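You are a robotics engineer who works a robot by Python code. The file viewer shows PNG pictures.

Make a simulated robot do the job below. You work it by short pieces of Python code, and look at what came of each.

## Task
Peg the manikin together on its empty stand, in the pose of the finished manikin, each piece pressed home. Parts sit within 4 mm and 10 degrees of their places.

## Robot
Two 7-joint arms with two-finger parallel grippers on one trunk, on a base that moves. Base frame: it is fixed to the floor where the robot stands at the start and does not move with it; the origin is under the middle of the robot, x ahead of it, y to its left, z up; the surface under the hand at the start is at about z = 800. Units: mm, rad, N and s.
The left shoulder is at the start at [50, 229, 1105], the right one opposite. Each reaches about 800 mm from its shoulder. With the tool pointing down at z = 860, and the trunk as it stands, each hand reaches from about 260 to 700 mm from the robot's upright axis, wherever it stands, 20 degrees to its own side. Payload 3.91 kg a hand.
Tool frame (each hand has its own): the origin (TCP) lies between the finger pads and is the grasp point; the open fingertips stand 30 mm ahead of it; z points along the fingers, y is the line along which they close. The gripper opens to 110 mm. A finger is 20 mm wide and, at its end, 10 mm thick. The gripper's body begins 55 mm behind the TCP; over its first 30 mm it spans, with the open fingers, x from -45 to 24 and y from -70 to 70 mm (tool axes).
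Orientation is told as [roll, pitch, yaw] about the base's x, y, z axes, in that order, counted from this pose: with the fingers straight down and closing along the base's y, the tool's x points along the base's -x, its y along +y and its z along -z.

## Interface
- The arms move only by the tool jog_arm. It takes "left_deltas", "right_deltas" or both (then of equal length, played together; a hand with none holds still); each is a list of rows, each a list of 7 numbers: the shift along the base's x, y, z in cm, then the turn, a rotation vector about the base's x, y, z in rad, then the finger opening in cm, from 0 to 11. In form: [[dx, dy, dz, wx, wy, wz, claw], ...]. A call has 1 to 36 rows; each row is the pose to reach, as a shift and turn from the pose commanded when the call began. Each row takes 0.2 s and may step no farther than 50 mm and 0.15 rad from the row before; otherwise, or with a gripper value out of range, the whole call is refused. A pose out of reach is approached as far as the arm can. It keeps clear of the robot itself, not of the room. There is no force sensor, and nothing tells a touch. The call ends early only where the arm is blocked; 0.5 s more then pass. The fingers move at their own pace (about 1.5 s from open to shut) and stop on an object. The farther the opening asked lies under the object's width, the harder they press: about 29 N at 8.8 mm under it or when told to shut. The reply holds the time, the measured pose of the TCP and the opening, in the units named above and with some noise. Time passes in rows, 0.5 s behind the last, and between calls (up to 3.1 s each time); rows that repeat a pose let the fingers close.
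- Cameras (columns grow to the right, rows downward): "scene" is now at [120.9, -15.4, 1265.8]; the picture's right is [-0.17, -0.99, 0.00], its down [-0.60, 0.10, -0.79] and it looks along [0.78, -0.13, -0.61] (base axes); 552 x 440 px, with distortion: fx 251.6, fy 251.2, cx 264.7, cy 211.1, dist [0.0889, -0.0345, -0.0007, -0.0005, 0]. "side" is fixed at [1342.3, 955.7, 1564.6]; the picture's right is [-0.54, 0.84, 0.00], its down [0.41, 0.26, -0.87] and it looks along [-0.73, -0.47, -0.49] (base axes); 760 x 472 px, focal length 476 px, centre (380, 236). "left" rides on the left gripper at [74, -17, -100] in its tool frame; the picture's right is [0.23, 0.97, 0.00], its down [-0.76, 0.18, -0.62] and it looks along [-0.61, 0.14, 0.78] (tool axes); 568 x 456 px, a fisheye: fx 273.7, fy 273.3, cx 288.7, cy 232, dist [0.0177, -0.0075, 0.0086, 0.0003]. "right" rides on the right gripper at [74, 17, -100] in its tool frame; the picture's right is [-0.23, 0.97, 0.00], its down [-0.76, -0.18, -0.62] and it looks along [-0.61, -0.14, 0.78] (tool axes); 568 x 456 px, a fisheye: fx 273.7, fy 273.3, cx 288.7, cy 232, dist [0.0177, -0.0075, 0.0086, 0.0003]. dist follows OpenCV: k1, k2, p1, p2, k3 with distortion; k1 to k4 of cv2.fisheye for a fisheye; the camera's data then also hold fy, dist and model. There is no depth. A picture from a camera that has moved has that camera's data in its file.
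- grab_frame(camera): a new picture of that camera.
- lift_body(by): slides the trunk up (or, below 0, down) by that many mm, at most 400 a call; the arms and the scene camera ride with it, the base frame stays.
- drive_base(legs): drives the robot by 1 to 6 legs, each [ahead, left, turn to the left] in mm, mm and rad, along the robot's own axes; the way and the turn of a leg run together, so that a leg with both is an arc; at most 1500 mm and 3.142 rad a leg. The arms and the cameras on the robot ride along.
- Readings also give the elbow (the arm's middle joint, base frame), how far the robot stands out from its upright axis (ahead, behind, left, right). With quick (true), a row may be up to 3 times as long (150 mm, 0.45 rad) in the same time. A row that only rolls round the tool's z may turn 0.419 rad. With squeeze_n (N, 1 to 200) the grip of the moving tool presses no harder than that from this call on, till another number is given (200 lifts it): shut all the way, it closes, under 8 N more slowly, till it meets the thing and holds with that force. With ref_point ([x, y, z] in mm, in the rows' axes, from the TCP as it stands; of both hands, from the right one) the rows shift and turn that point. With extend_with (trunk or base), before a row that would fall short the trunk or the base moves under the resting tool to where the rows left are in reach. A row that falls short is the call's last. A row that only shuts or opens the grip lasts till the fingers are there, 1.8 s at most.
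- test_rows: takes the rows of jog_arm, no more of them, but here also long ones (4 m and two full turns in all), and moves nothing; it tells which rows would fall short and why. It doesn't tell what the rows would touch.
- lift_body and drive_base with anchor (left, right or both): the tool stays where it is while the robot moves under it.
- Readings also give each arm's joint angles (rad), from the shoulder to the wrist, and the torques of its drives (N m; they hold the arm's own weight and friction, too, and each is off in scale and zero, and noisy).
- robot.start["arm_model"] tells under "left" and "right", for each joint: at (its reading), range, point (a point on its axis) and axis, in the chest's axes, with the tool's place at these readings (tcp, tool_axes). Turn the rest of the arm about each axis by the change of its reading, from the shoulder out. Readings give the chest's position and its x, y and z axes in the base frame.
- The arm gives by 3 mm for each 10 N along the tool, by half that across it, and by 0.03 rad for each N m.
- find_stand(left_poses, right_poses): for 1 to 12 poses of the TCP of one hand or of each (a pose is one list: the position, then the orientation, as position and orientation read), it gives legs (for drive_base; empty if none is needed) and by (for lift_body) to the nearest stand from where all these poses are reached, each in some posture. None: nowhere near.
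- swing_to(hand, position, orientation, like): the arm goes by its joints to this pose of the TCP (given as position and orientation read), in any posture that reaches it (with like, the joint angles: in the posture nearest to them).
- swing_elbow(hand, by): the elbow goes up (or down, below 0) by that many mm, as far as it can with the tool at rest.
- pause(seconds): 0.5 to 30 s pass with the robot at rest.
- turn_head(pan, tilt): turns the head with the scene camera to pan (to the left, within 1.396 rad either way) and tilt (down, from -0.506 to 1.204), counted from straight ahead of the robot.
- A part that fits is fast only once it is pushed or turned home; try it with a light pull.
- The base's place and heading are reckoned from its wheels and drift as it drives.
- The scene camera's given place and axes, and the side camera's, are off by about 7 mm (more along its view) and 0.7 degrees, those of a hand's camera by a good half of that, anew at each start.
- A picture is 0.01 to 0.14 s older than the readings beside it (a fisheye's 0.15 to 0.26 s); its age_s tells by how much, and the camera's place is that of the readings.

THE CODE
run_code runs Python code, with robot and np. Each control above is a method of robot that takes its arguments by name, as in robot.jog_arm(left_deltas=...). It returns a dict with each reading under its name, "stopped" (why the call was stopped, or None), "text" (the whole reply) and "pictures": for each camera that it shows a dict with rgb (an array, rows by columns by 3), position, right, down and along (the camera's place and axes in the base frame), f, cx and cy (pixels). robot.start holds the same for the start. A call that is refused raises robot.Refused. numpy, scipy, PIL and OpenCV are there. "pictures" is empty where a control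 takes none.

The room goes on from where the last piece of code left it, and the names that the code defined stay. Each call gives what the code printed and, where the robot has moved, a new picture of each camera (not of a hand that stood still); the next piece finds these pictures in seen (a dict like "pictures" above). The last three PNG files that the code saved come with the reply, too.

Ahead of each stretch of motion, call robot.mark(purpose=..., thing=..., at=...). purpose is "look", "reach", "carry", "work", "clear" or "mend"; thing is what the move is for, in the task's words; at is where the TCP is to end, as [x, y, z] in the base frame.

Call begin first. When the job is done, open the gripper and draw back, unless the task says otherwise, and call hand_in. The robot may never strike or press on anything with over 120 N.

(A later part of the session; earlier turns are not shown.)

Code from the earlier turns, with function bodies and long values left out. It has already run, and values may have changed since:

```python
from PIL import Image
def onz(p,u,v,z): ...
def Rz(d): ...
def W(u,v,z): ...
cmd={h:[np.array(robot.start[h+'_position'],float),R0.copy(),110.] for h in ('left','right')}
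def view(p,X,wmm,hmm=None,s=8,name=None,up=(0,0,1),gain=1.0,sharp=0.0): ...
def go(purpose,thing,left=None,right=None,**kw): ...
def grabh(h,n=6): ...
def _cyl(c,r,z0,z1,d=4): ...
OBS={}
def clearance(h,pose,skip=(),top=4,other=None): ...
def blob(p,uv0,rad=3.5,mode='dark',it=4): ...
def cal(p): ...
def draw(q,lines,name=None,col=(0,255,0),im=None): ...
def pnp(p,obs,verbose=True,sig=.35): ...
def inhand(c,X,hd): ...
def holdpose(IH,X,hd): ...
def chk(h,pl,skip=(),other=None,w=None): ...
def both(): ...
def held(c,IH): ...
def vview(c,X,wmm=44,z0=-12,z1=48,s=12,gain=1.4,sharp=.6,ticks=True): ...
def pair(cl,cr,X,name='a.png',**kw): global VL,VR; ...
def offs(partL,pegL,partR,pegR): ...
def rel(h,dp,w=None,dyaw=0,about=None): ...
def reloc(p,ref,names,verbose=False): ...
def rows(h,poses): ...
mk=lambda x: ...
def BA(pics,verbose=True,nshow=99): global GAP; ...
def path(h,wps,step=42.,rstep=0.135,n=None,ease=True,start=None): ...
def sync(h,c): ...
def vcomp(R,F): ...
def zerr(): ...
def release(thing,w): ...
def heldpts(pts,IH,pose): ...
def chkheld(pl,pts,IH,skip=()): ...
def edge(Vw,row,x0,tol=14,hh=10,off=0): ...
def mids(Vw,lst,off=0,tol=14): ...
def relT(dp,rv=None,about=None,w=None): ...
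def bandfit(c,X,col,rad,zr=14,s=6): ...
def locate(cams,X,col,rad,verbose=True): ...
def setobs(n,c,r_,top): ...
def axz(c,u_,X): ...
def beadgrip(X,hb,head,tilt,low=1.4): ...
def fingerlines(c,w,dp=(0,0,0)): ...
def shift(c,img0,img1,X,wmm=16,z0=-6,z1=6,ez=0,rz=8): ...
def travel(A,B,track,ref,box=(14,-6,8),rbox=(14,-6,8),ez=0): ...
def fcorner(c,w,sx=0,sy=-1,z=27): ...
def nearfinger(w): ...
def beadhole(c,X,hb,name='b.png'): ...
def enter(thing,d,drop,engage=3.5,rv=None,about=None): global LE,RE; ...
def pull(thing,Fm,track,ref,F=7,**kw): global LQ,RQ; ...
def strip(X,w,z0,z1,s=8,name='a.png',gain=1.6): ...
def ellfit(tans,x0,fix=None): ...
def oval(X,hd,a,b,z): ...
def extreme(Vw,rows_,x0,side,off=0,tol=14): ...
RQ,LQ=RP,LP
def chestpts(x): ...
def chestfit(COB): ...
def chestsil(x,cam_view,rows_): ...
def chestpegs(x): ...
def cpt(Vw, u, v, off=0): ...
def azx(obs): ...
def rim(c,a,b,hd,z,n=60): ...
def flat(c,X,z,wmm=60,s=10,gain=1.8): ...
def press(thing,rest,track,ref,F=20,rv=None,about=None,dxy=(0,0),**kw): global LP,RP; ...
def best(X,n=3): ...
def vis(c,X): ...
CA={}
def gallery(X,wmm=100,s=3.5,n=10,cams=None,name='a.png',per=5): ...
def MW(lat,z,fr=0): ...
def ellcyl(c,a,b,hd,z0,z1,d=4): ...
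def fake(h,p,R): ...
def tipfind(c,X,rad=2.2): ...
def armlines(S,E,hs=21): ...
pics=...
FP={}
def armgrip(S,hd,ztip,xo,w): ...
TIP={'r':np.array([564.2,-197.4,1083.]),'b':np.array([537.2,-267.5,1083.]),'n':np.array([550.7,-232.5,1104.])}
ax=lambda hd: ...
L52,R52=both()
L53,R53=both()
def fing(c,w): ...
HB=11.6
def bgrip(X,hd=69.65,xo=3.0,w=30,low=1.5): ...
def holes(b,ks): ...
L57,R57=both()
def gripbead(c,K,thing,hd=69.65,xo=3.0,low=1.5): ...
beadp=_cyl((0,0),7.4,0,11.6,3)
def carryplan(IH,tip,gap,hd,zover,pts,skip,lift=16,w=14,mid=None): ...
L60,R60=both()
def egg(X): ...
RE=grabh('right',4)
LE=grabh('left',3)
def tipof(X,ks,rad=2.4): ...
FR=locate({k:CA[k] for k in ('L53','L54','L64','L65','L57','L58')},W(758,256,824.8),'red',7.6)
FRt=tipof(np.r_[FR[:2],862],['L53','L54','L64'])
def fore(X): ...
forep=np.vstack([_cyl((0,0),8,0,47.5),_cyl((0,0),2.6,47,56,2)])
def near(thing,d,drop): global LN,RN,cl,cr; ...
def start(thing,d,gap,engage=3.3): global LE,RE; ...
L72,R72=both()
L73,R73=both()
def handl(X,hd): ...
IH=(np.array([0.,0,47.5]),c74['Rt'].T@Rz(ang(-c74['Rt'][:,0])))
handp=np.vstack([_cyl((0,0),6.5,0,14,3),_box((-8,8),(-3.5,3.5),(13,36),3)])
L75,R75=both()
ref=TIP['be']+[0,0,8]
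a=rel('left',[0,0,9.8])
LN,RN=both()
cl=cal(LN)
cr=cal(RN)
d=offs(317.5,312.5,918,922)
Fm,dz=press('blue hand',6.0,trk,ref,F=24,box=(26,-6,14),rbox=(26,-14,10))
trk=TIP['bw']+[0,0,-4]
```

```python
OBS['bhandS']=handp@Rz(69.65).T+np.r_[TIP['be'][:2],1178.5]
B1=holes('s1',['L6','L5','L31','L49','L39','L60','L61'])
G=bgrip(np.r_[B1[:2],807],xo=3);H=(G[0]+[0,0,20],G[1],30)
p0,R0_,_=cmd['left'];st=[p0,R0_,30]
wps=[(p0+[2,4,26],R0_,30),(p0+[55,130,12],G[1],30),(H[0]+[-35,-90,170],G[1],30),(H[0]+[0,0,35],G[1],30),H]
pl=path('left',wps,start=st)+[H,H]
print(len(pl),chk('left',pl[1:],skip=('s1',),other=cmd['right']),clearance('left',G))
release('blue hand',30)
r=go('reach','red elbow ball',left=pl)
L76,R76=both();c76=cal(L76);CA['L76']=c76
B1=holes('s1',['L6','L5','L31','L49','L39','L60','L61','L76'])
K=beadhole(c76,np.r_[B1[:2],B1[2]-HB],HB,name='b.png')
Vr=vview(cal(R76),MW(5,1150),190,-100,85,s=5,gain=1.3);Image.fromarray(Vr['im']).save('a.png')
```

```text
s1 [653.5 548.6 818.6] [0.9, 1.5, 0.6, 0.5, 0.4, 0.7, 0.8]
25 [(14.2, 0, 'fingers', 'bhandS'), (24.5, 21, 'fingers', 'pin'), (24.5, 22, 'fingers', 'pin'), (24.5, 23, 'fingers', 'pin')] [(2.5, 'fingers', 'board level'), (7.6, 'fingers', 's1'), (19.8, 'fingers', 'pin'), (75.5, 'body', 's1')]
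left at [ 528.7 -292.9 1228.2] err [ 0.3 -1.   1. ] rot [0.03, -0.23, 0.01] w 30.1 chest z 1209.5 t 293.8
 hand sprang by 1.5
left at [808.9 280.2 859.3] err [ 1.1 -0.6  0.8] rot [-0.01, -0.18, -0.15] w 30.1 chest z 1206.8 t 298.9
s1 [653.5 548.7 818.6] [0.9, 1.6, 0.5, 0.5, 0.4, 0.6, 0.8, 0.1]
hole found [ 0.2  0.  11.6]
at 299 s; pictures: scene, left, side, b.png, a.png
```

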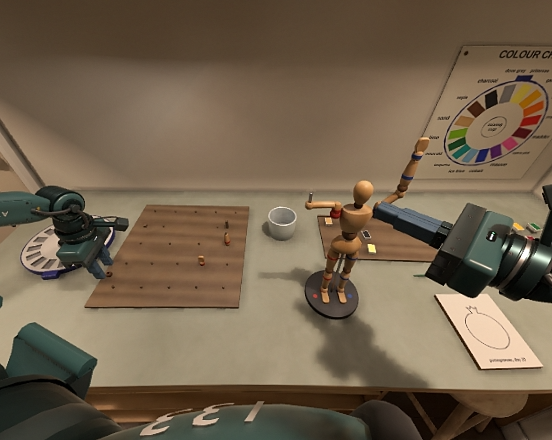

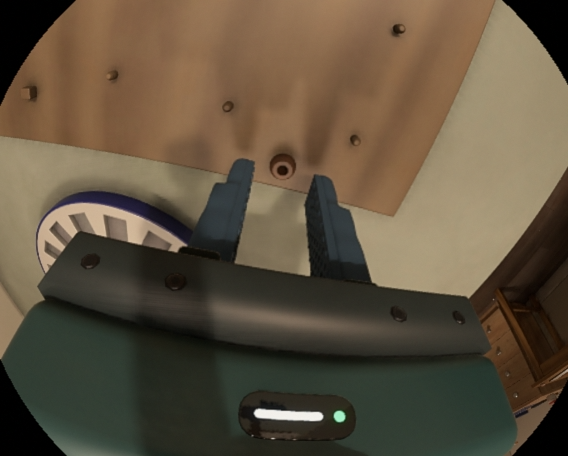

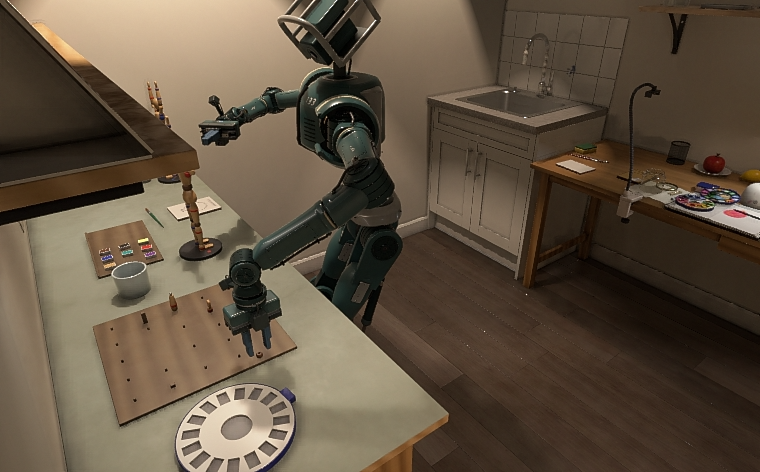

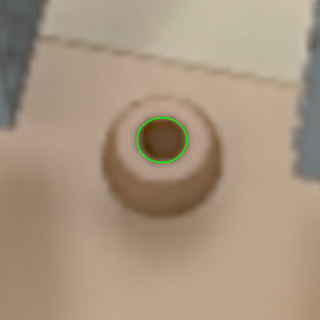

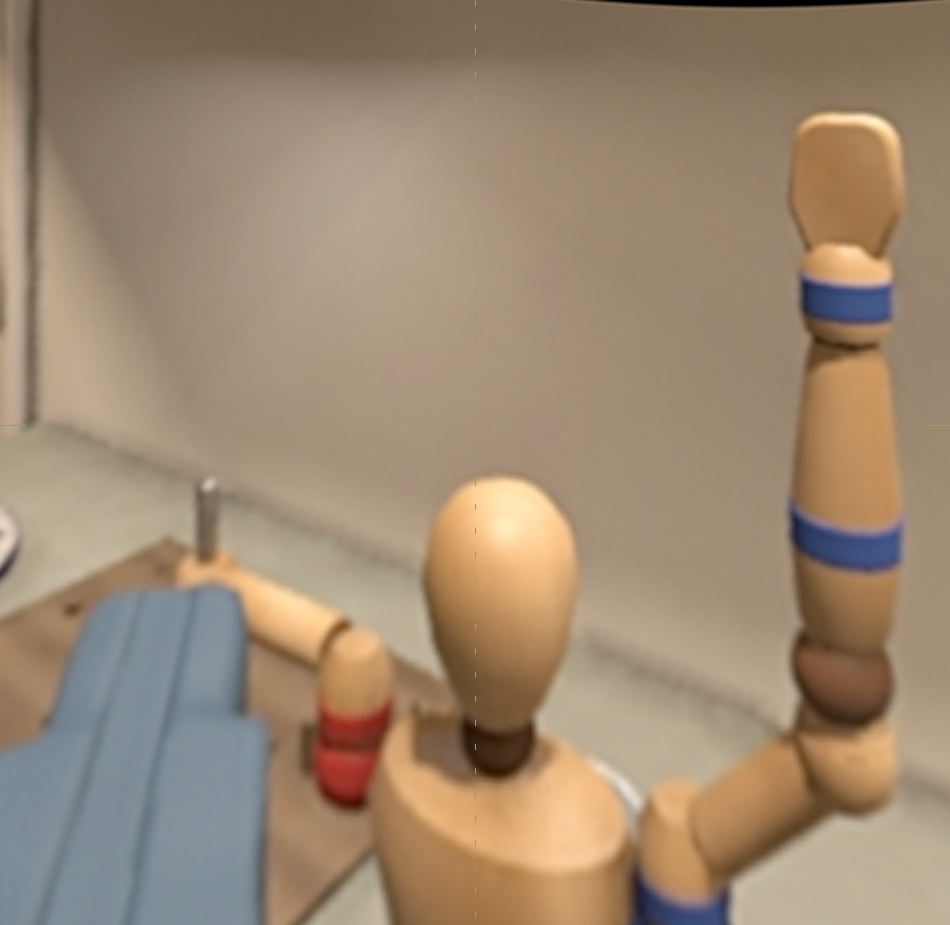

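```python
c_=cal(RP)
def bandrows(c,X,z0,z1):
    Vw=vview(c,X,6,z0,z1,s=12,ticks=False,sharp=0,gain=1);im=Vw['clean'].astype(float).mean(1);b=im[:,2]-im[:,0];b=np.clip((b-b.min())/(b.max()-b.min())-.5,0,None)
    lab,n=__import__('scipy.ndimage').ndimage.label(b>0);return [round(z1-float(np.mean(np.where(lab==i+1)[0]))/12,2) for i in range(n)]
for nm,P_ in (('pressed',RP),('pulled',RQ),('now',R76)):
    z=bandrows(cal(P_),TIP['bw']+[0,-2,0],-50,3);print(nm,z,np.diff(z))
Image.fromarray(np.hstack([vview(cal(P_),TIP['bw'],30,-25,10,s=14,gain=1.4)['im'] for P_ in (RP,RQ,R76)]+[view(pics['MB'],FP['bwr'],30,35,s=14,gain=1.4,sharp=.6)['rgb']])).save('a.png')
```

```text
pressed [-4.79, -42.21] [-37.4]
pulled [-3.33, -40.58] [-37.2]
now [-2.5, -40.88] [-38.4]
at 299 s; pictures: a.png
```

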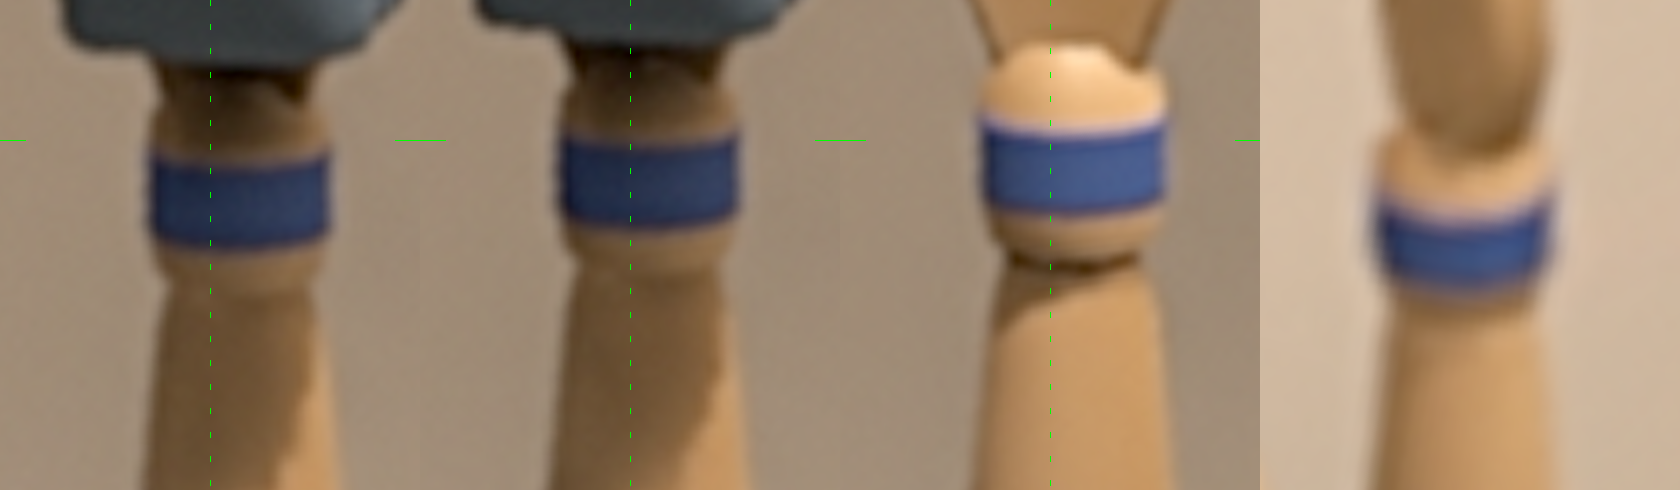

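```python
a=np.hstack([vview(cal(P_),TIP['be'],46,-32,30,s=8,gain=1.6)['im'] for P_ in (R72,R73,R75,R76)])
b=np.hstack([vview(cal(P_),TIP['r']+[5,12,0],70,-25,45,s=6,gain=1.6)['im'] for P_ in (R52,R53,R57,R60)])
Image.fromarray(a).save('a.png');Image.fromarray(b).save('b.png')
ref=TIP['be']+[0,0,-22]
for nm,P_ in (('R73',R73),('R75',R75),('RP',RP),('RQ',RQ),('R76',R76)):
    print(nm,'forearm band',shift(cal(R73),R73['rgb'],P_['rgb'],TIP['be']+[0,0,8],22,-6,6,rz=4),'ball',shift(cal(R73),R73['rgb'],P_['rgb'],TIP['be']+[0,0,-16],22,-6,6,rz=4),'knob',shift(cal(R73),R73['rgb'],P_['rgb'],TIP['be']+[0,0,-30],26,-8,4,rz=4))
```

```text
R73 forearm band (-0.0, 0.0, 1.0) ball (-0.0, 0.0, 1.0) knob (0.0, -0.0, 1.0)
R75 forearm band (0.09, 0.02, 0.99) ball (0.05, -0.06, 1.0) knob (-0.06, 0.0, 0.96)
RP forearm band (0.8, -0.58, 0.97) ball (0.62, -0.6, 0.99) knob (0.55, -0.4, 0.91)
RQ forearm band (0.05, 0.22, 0.97) ball (-0.17, 0.06, 1.0) knob (-0.26, 0.04, 0.89)
R76 forearm band (0.01, 0.1, 1.0) ball (-0.11, 0.04, 1.0) knob (-0.03, 0.07, 1.0)
at 299 s; pictures: a.png, b.png
```

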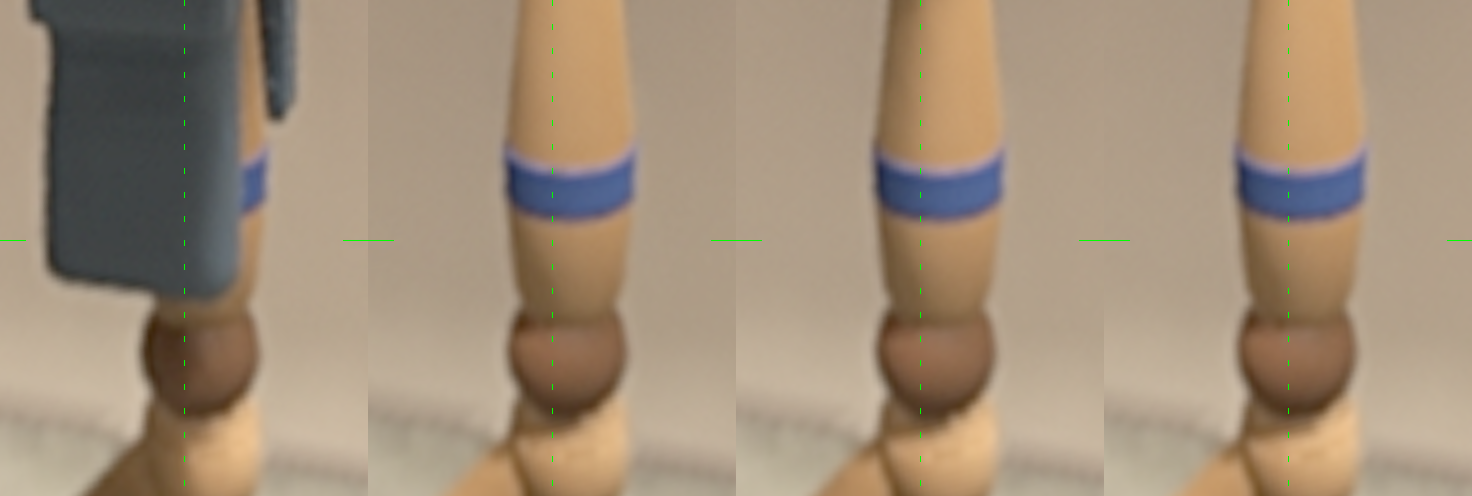

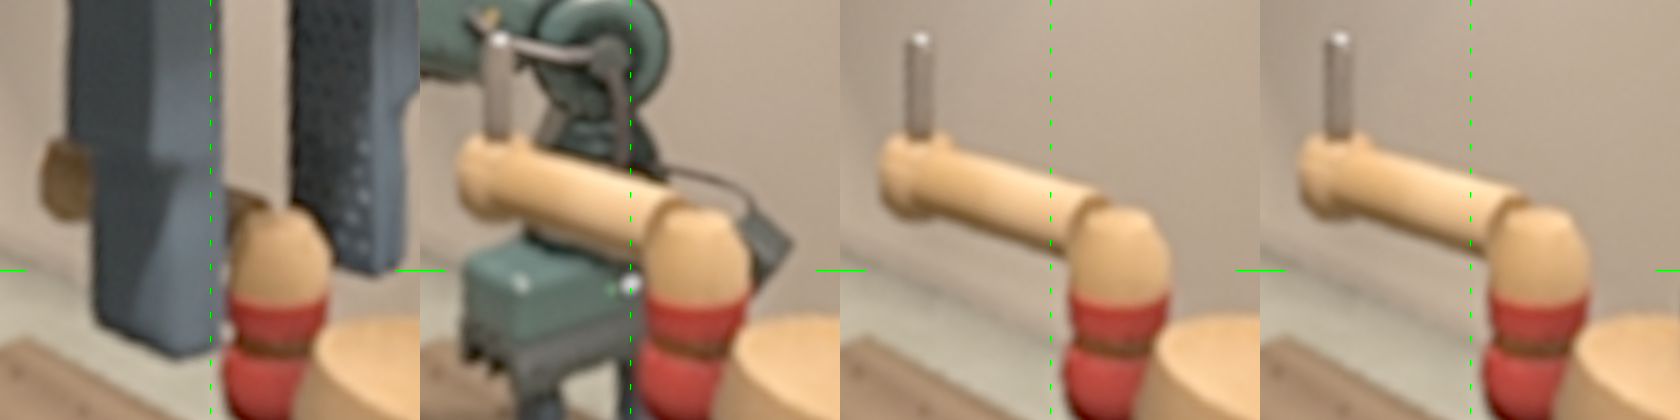

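```python
RPb,RQb=RP,RQ
L77,c77,IH=gripbead(c76,K,'red elbow ball',xo=3.0)
```

```text
down by [ -0.2  -0.5 -19.8]
left at [806.9 279.2 839.3] err [-0.6 -1.2  0.6] rot [-0.01, -0.18, -0.15] w 14.1 chest z 1206.8 t 300.4
[ 0.  -0.6  0.7]
hole found [-0.   0.3 11.6]
in hand [ 2.7  0.1 31.8]
at 300 s; pictures: scene, left, side, a.png
```

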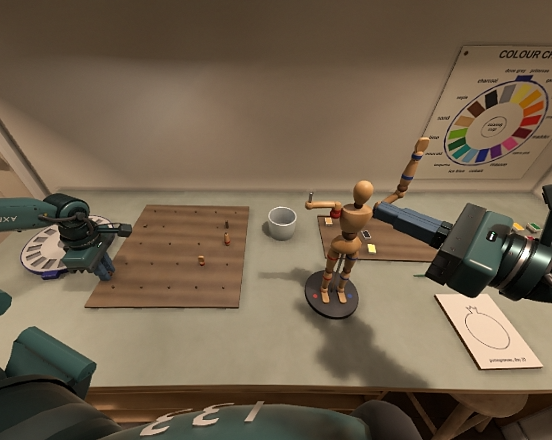

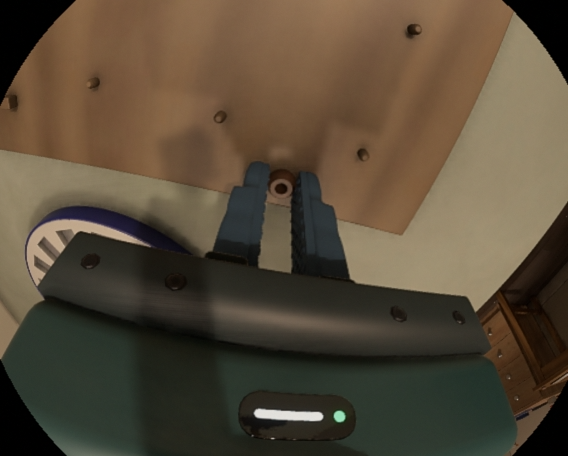

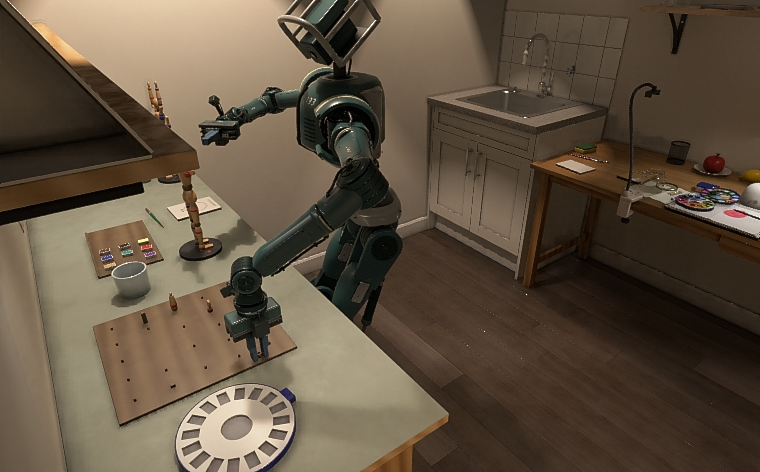

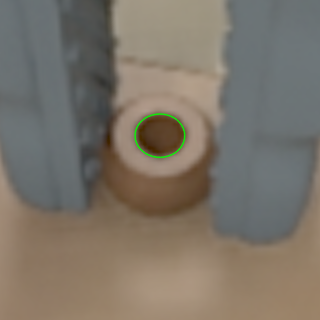

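```python
pl=carryplan(IH,TIP['re'],11,69.65,1186,beadp,('s1',),mid=[W(645,490,990),W(610,210,1172)])
print(clearance('left',(pl[-1][0]-[0,0,34],pl[-1][1],30),other=cmd['right'],top=6))
r=go('carry','red elbow ball',left=pl);OBS.pop('s1')
L78,R78=both();cl=cal(L78);cr=cal(R78)
pair(cl,cr,TIP['re'],wmm=54,z0=-30,z1=36,s=11,gain=1.6);print(held(cl,IH))
```

```text
20 [(12.5, 16, 'fingers', 'ruaS'), (12.5, 17, 'fingers', 'ruaS'), (12.5, 18, 'fingers', 'ruaS'), (16.0, 15, 'fingers', 'ruaS')] [(28.3, 14, 'ruaS'), (35.7, 13, 'ruaS'), (63.6, 0, 'pin'), (65.7, 12, 'ruaS')]
[(6.9, 'fingers', 'ruaS'), (38.0, 'cam', 'bhandS'), (41.4, 'fingers', 'rsh'), (50.8, 'cam', 'bforeS'), (51.7, 'fingers', 'chestS'), (61.9, 'body', 'other hand')]
left at [ 584.4 -148.6 1159.6] err [ 1.5 -0.7  1.2] rot [0.05, -0.0, -0.04] w 14.1 chest z 1207.2 t 304.5
views: centre columns 297.0 891.0 row 396 sight 79.7 30.5
(array([ 582.2, -150.3, 1127.5]), 69.6)
at 305 s; pictures: scene, left, side, a.png
```

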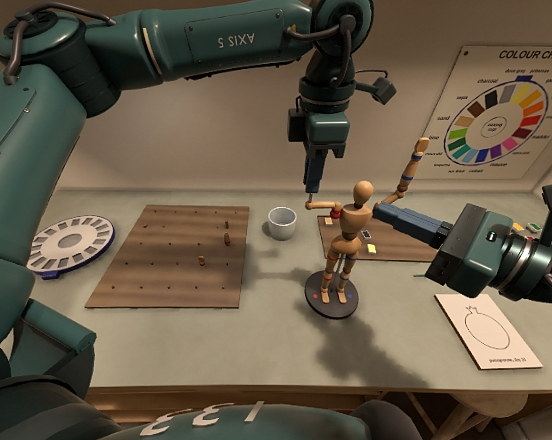

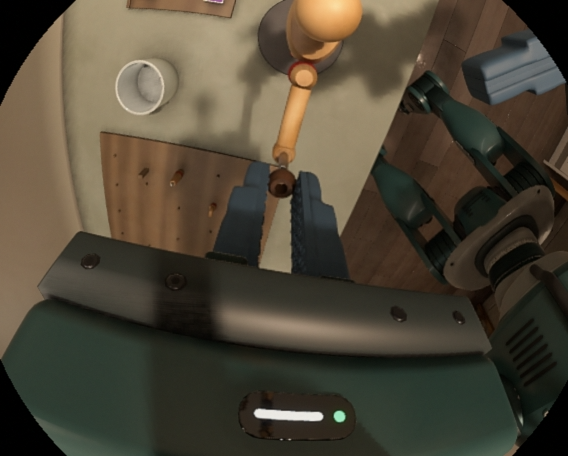

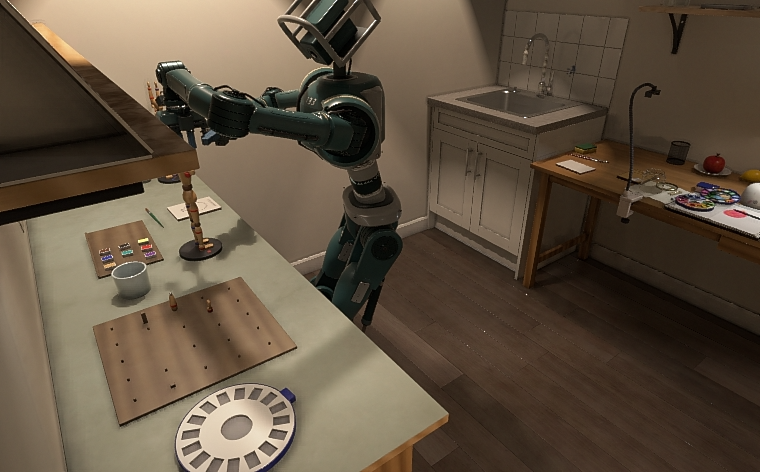

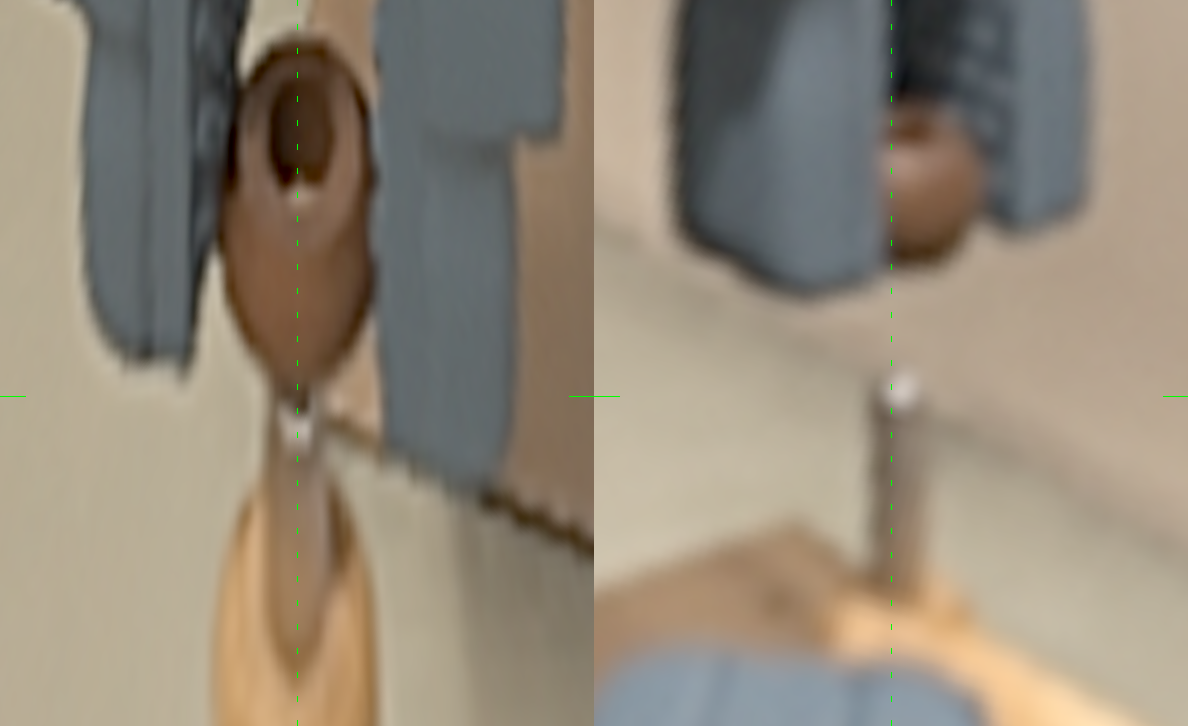

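```python
d=offs(301,297,903,900);print(d)
near('red elbow ball',d,9.8)
pair(cl,cr,TIP['re'],wmm=54,z0=-30,z1=26,s=11,gain=1.6);print(held(cl,IH))
```

```text
[ 0.3 -0.1  0. ]
left at [ 583.1 -148.1 1149.1] err [ 0.5 -0.3  0.5] rot [0.05, -0.0, -0.04] w 14.1 chest z 1207.2 t 305.4
views: centre columns 297.0 891.0 row 286 sight 79.5 30.5
(array([ 582.1, -150. , 1117.2]), 69.6)
at 305 s; pictures: scene, left, side, a.png
```

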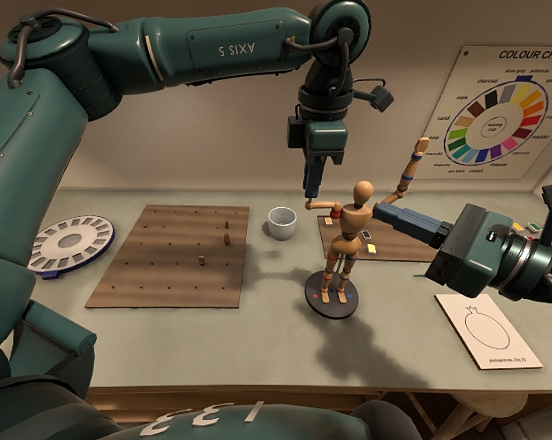

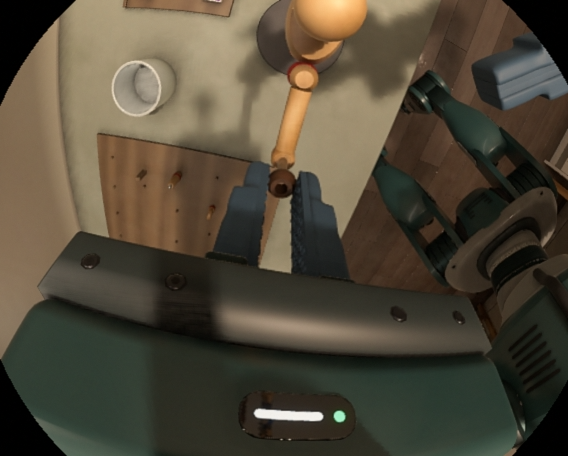

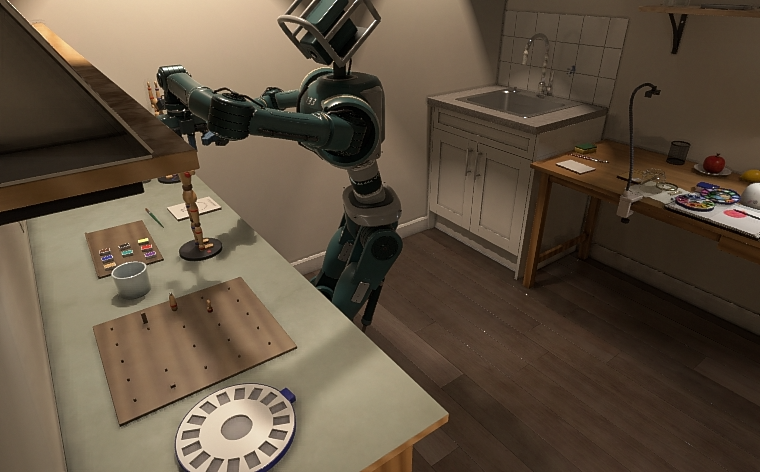

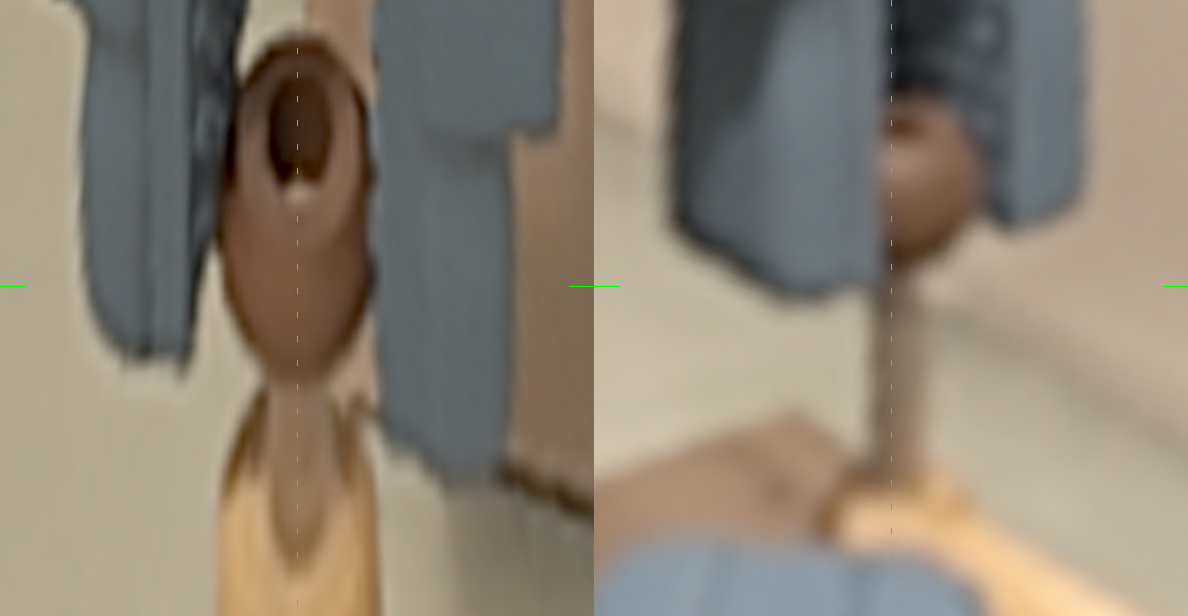

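```python
d=offs(299.5,301,899,898.5);print(d)
start('red elbow ball',d,2.3,engage=3.2)
trk=TIP['re']+[0,0,10];ref=TIP['r']+[0,0,-2]
print(shift(cr,RN['rgb'],RE['rgb'],trk,34,-8,10,ez=-5),shift(cr,RN['rgb'],RE['rgb'],ref,20,-14,14,rz=4))
pair(cal(LE),cal(RE),TIP['re'],wmm=54,z0=-30,z1=26,s=11,gain=1.6)
```

```text
[-0.2 -0.2  0. ]
left at [ 583.7 -147.9 1143.6] err [ 0.9 -0.2  0.5] rot [0.05, -0.0, -0.04] w 14.1 chest z 1207.2 t 306.3
 entry lag [0.4 0.  0. ] [13.45, 0.21, 6.07, -2.6, -0.15, -0.04, 0.04]
(0.13, -5.43, 0.99) (-0.09, -0.04, 1.0)
views: centre columns 297.0 891.0 row 286 sight 79.7 30.5
at 306 s; pictures: scene, left, side, a.png
```

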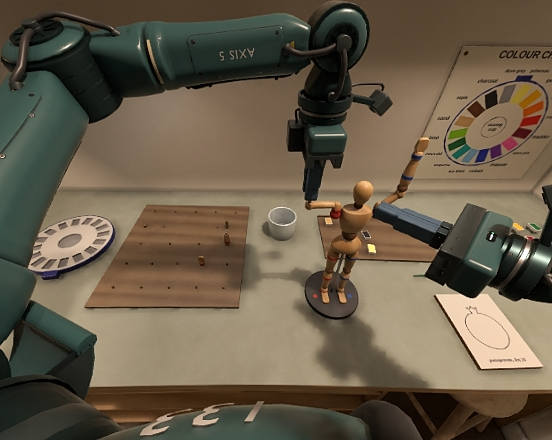

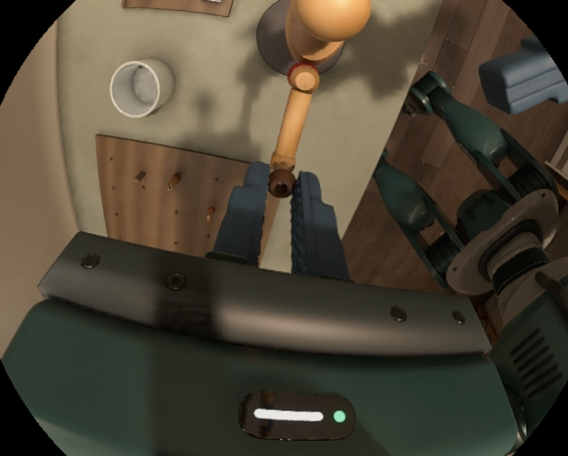

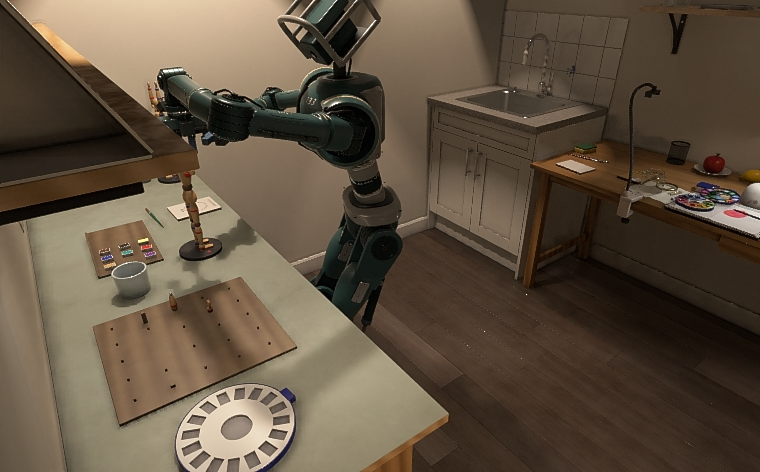

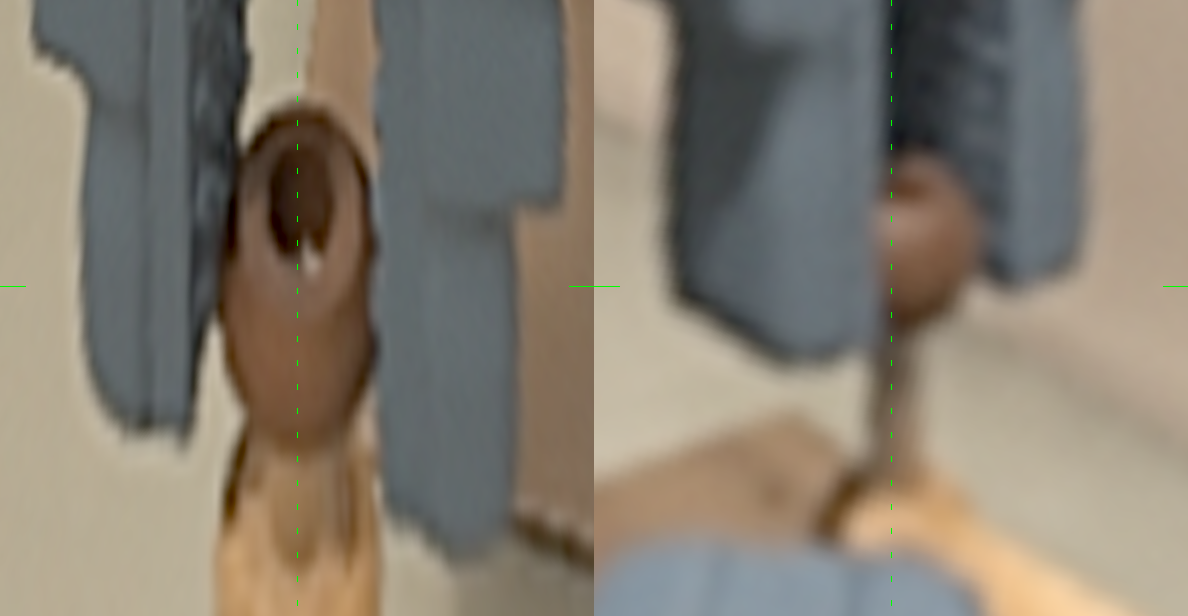

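```python
trk=TIP['re']+[0,0,6]
Fm,dz=press('red elbow ball',16.5,trk,ref,F=11,box=(34,-2,14),rbox=(20,-14,14))
print('blue hand moved',shift(cal(RE),RE['rgb'],RP['rgb'],TIP['bw']+[0,0,-3],22,-6,6,rz=4))
pair(cal(LP),cal(RP),TIP['re'],wmm=54,z0=-36,z1=20,s=11,gain=1.6)
```

```text
left at [ 583.5 -148.5 1127.7] err [ 0.7 -0.8  4.4] rot [-0.26, -0.01, 0.07] w 14.1 chest z 1207.3 t 307.6
  part (1.39, -16.23, 0.77) reference (0.12, -0.27, 1.0) -> moved up -15.96
 pressed: part -16.0 hand -15.9 of -16.5 force about 13 [10.71, -0.09, 4.02, -1.48, 0.1, -0.16, 0.05]
blue hand moved (-0.19, -0.03, 1.0)
views: centre columns 297.0 891.0 row 220 sight 80.0 30.3
at 308 s; pictures: scene, left, side, a.png
```

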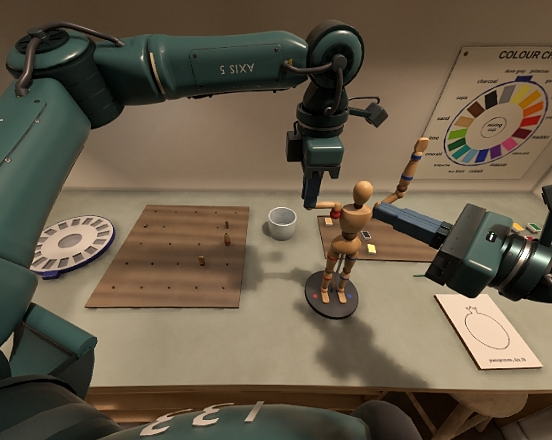

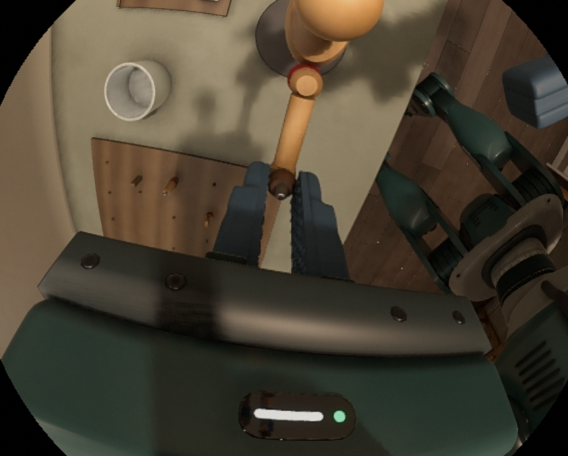

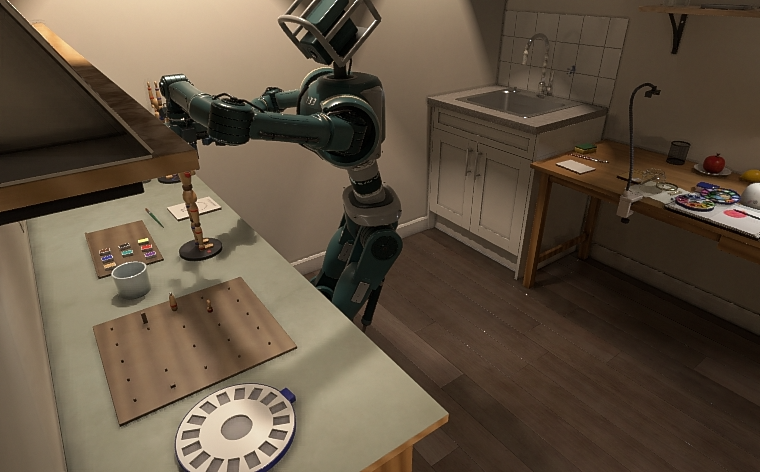

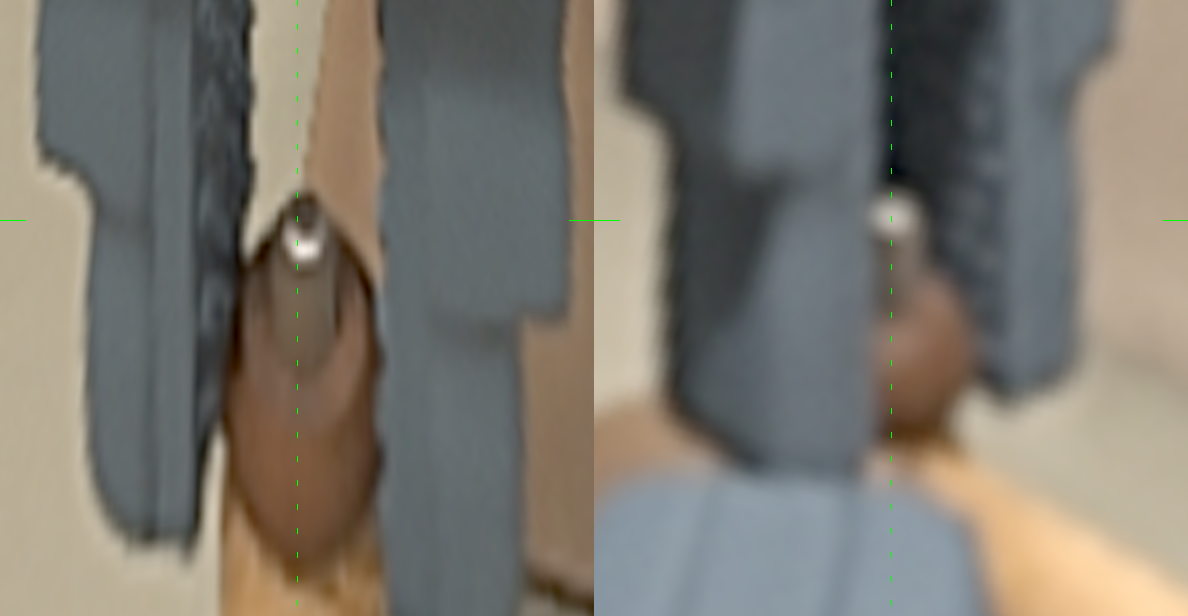

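```python
OBS['reball']=_cyl(TIP['re'],7.4,1095.6,1107.2,3)
FRx=np.r_[(FR[:2]+FRt[:2])/2,806.8];OBS['rfore']=forep+FRx
G=bgrip(FRx,xo=2,w=36,low=12.0)
un=rel('left',[0,0,3.6]);st=[un[0],un[1],30];p0=un[0]
wps=[(p0+[1,2,36],G[1],32),(p0+[75,60,30],G[1],36),(G[0]+[-18,-12,150],G[1],40),(G[0]+[0,0,62],G[1],40),G]
pl=path('left',wps,start=st)
print(len(pl),chk('left',pl[1:],skip=('rfore',),other=cmd['right']),chk('left',pl[1:]),clearance('left',G))
go('clear','red elbow ball',left=[un,(un[0],un[1],30)])
r=go('reach','red forearm',left=pl+[G])
L79,R79=both();c79=cal(L79);CA['L79']=c79
q=view(c79,FRx+[0,0,28],70,70,s=10,gain=1.4,sharp=.6);im=draw(q,fore(FRx-[0,0,1]))
Vr=vview(cal(R79),TIP['re'],70,-40,30,s=10,gain=1.3);Image.fromarray(np.hstack([im,Vr['im']])).save('a.png');print(c79['Rt'].T@(FRx-c79['tcp']))
print(np.diff(bandrows(cal(R79),TIP['bw']+[0,-2,0],-50,3)))
```

```text
15 [(18.6, 0, 'fingers', 'ruaS'), (33.8, 13, 'fingers', 'post'), (34.3, 12, 'fingers', 'post'), (37.7, 11, 'fingers', 'post')] [(10.1, 13, 'fingers', 'rfore'), (10.2, 12, 'fingers', 'rfore'), (10.7, 11, 'fingers', 'rfore'), (14.1, 10, 'fingers', 'rfore')] [(10.1, 'fingers', 'rfore'), (12.8, 'fingers', 'board level'), (33.8, 'fingers', 'post'), (41.0, 'body', 'rfore')]
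left at [ 584.2 -148.7 1126.9] err [ 1.4 -1.  -0. ] rot [-0.05, -0.09, -0.04] w 30.0 chest z 1207.2 t 308.6
left at [799.5 -30.2 850.5] err [0.9 0.9 1.7] rot [0.02, -0.44, -0.15] w 36.0 chest z 1206.9 t 311.9
[ 3.9  0.4 42.7]
[-38.4]
at 312 s; pictures: scene, left, side, a.png
```

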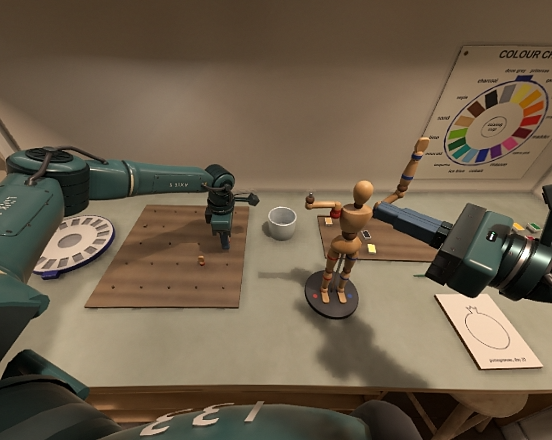

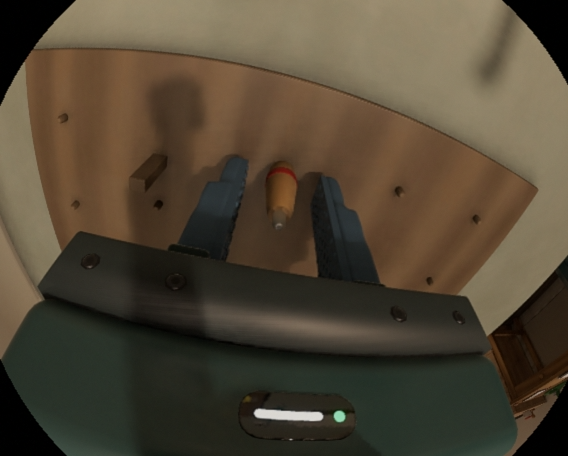

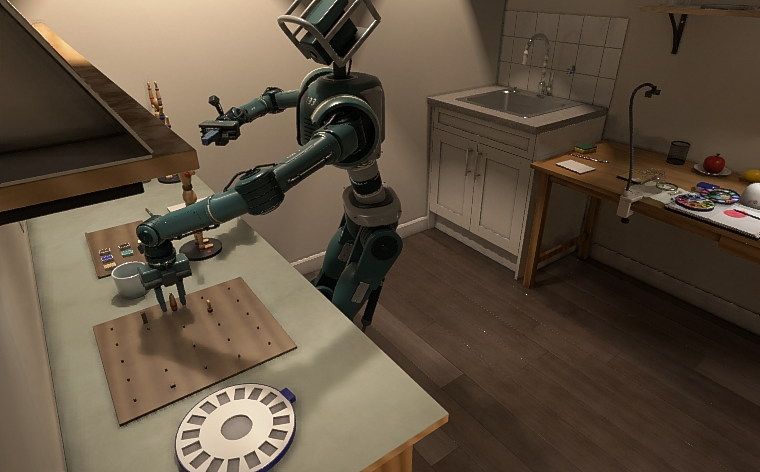

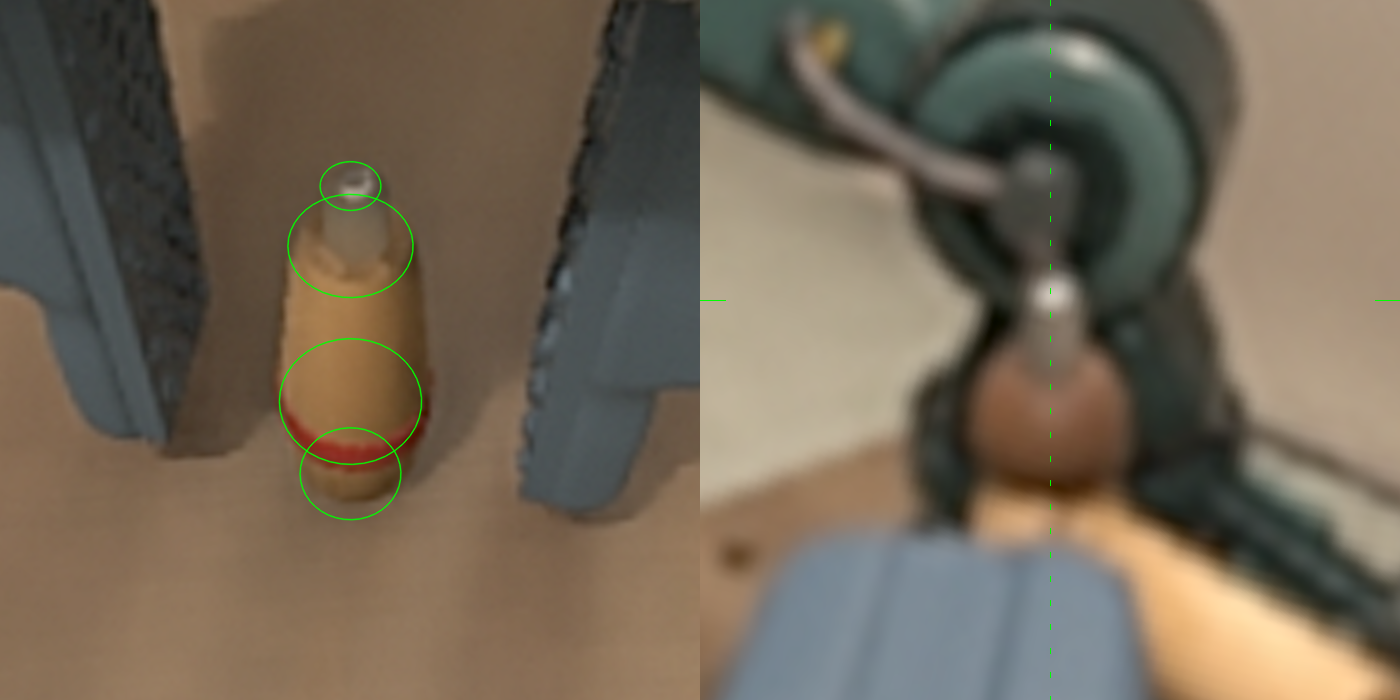

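```python
r=go('reach','red forearm',left=[rel('left',[0,0,0],w=0)])
L80=grabh('left');c80=cal(L80);CA['L80']=c80
tp_=onz(c80,*blob(c80,tipfind(c80,np.r_[FRx[:2],861],4),4,'bright'),861.0);print('tip in hand',c80['Rt'].T@(tp_-c80['tcp']))
IH=inhand(c80,np.r_[tp_[:2],806.8],69.65);IH[0][1]=.2;print(IH[0])
assert 12<r['left_width']<17
pl=carryplan(IH,TIP['re'],8,69.65,1192,forep,('rfore',),lift=20,mid=[W(738,240,1000),W(650,135,1175)])
r=go('carry','red forearm',left=pl);OBS.pop('rfore')
L81,R81=both();cl=cal(L81);cr=cal(R81)
pair(cl,cr,TIP['re'],wmm=56,z0=-26,z1=68,s=10,gain=1.6);print(held(cl,IH))
```

```text
left at [799.5 -30.3 850.5] err [0.9 0.8 1.7] rot [0.02, -0.44, -0.15] w 14.1 chest z 1206.8 t 312.7
tip in hand [  2.5  -0.  -11.5]
[ 2.5  0.2 42.7]
16 [(20.1, 12, 'fingers', 'ruaS'), (20.1, 13, 'fingers', 'ruaS'), (20.1, 14, 'fingers', 'ruaS'), (23.6, 11, 'fingers', 'ruaS')] [(25.0, 10, 'ruaS'), (31.0, 9, 'ruaS'), (34.1, 10, 'reball'), (38.1, 9, 'reball')]
left at [ 582.  -149.6 1166.8] err [-0.8 -1.5  0.5] rot [0.08, -0.05, 0.0] w 14.0 chest z 1208.0 t 316.0
views: centre columns 280.0 840.0 row 680 sight 79.2 30.4
(array([ 581.9, -151.5, 1124. ]), 69.7)
at 316 s; pictures: scene, left, side, a.png
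```

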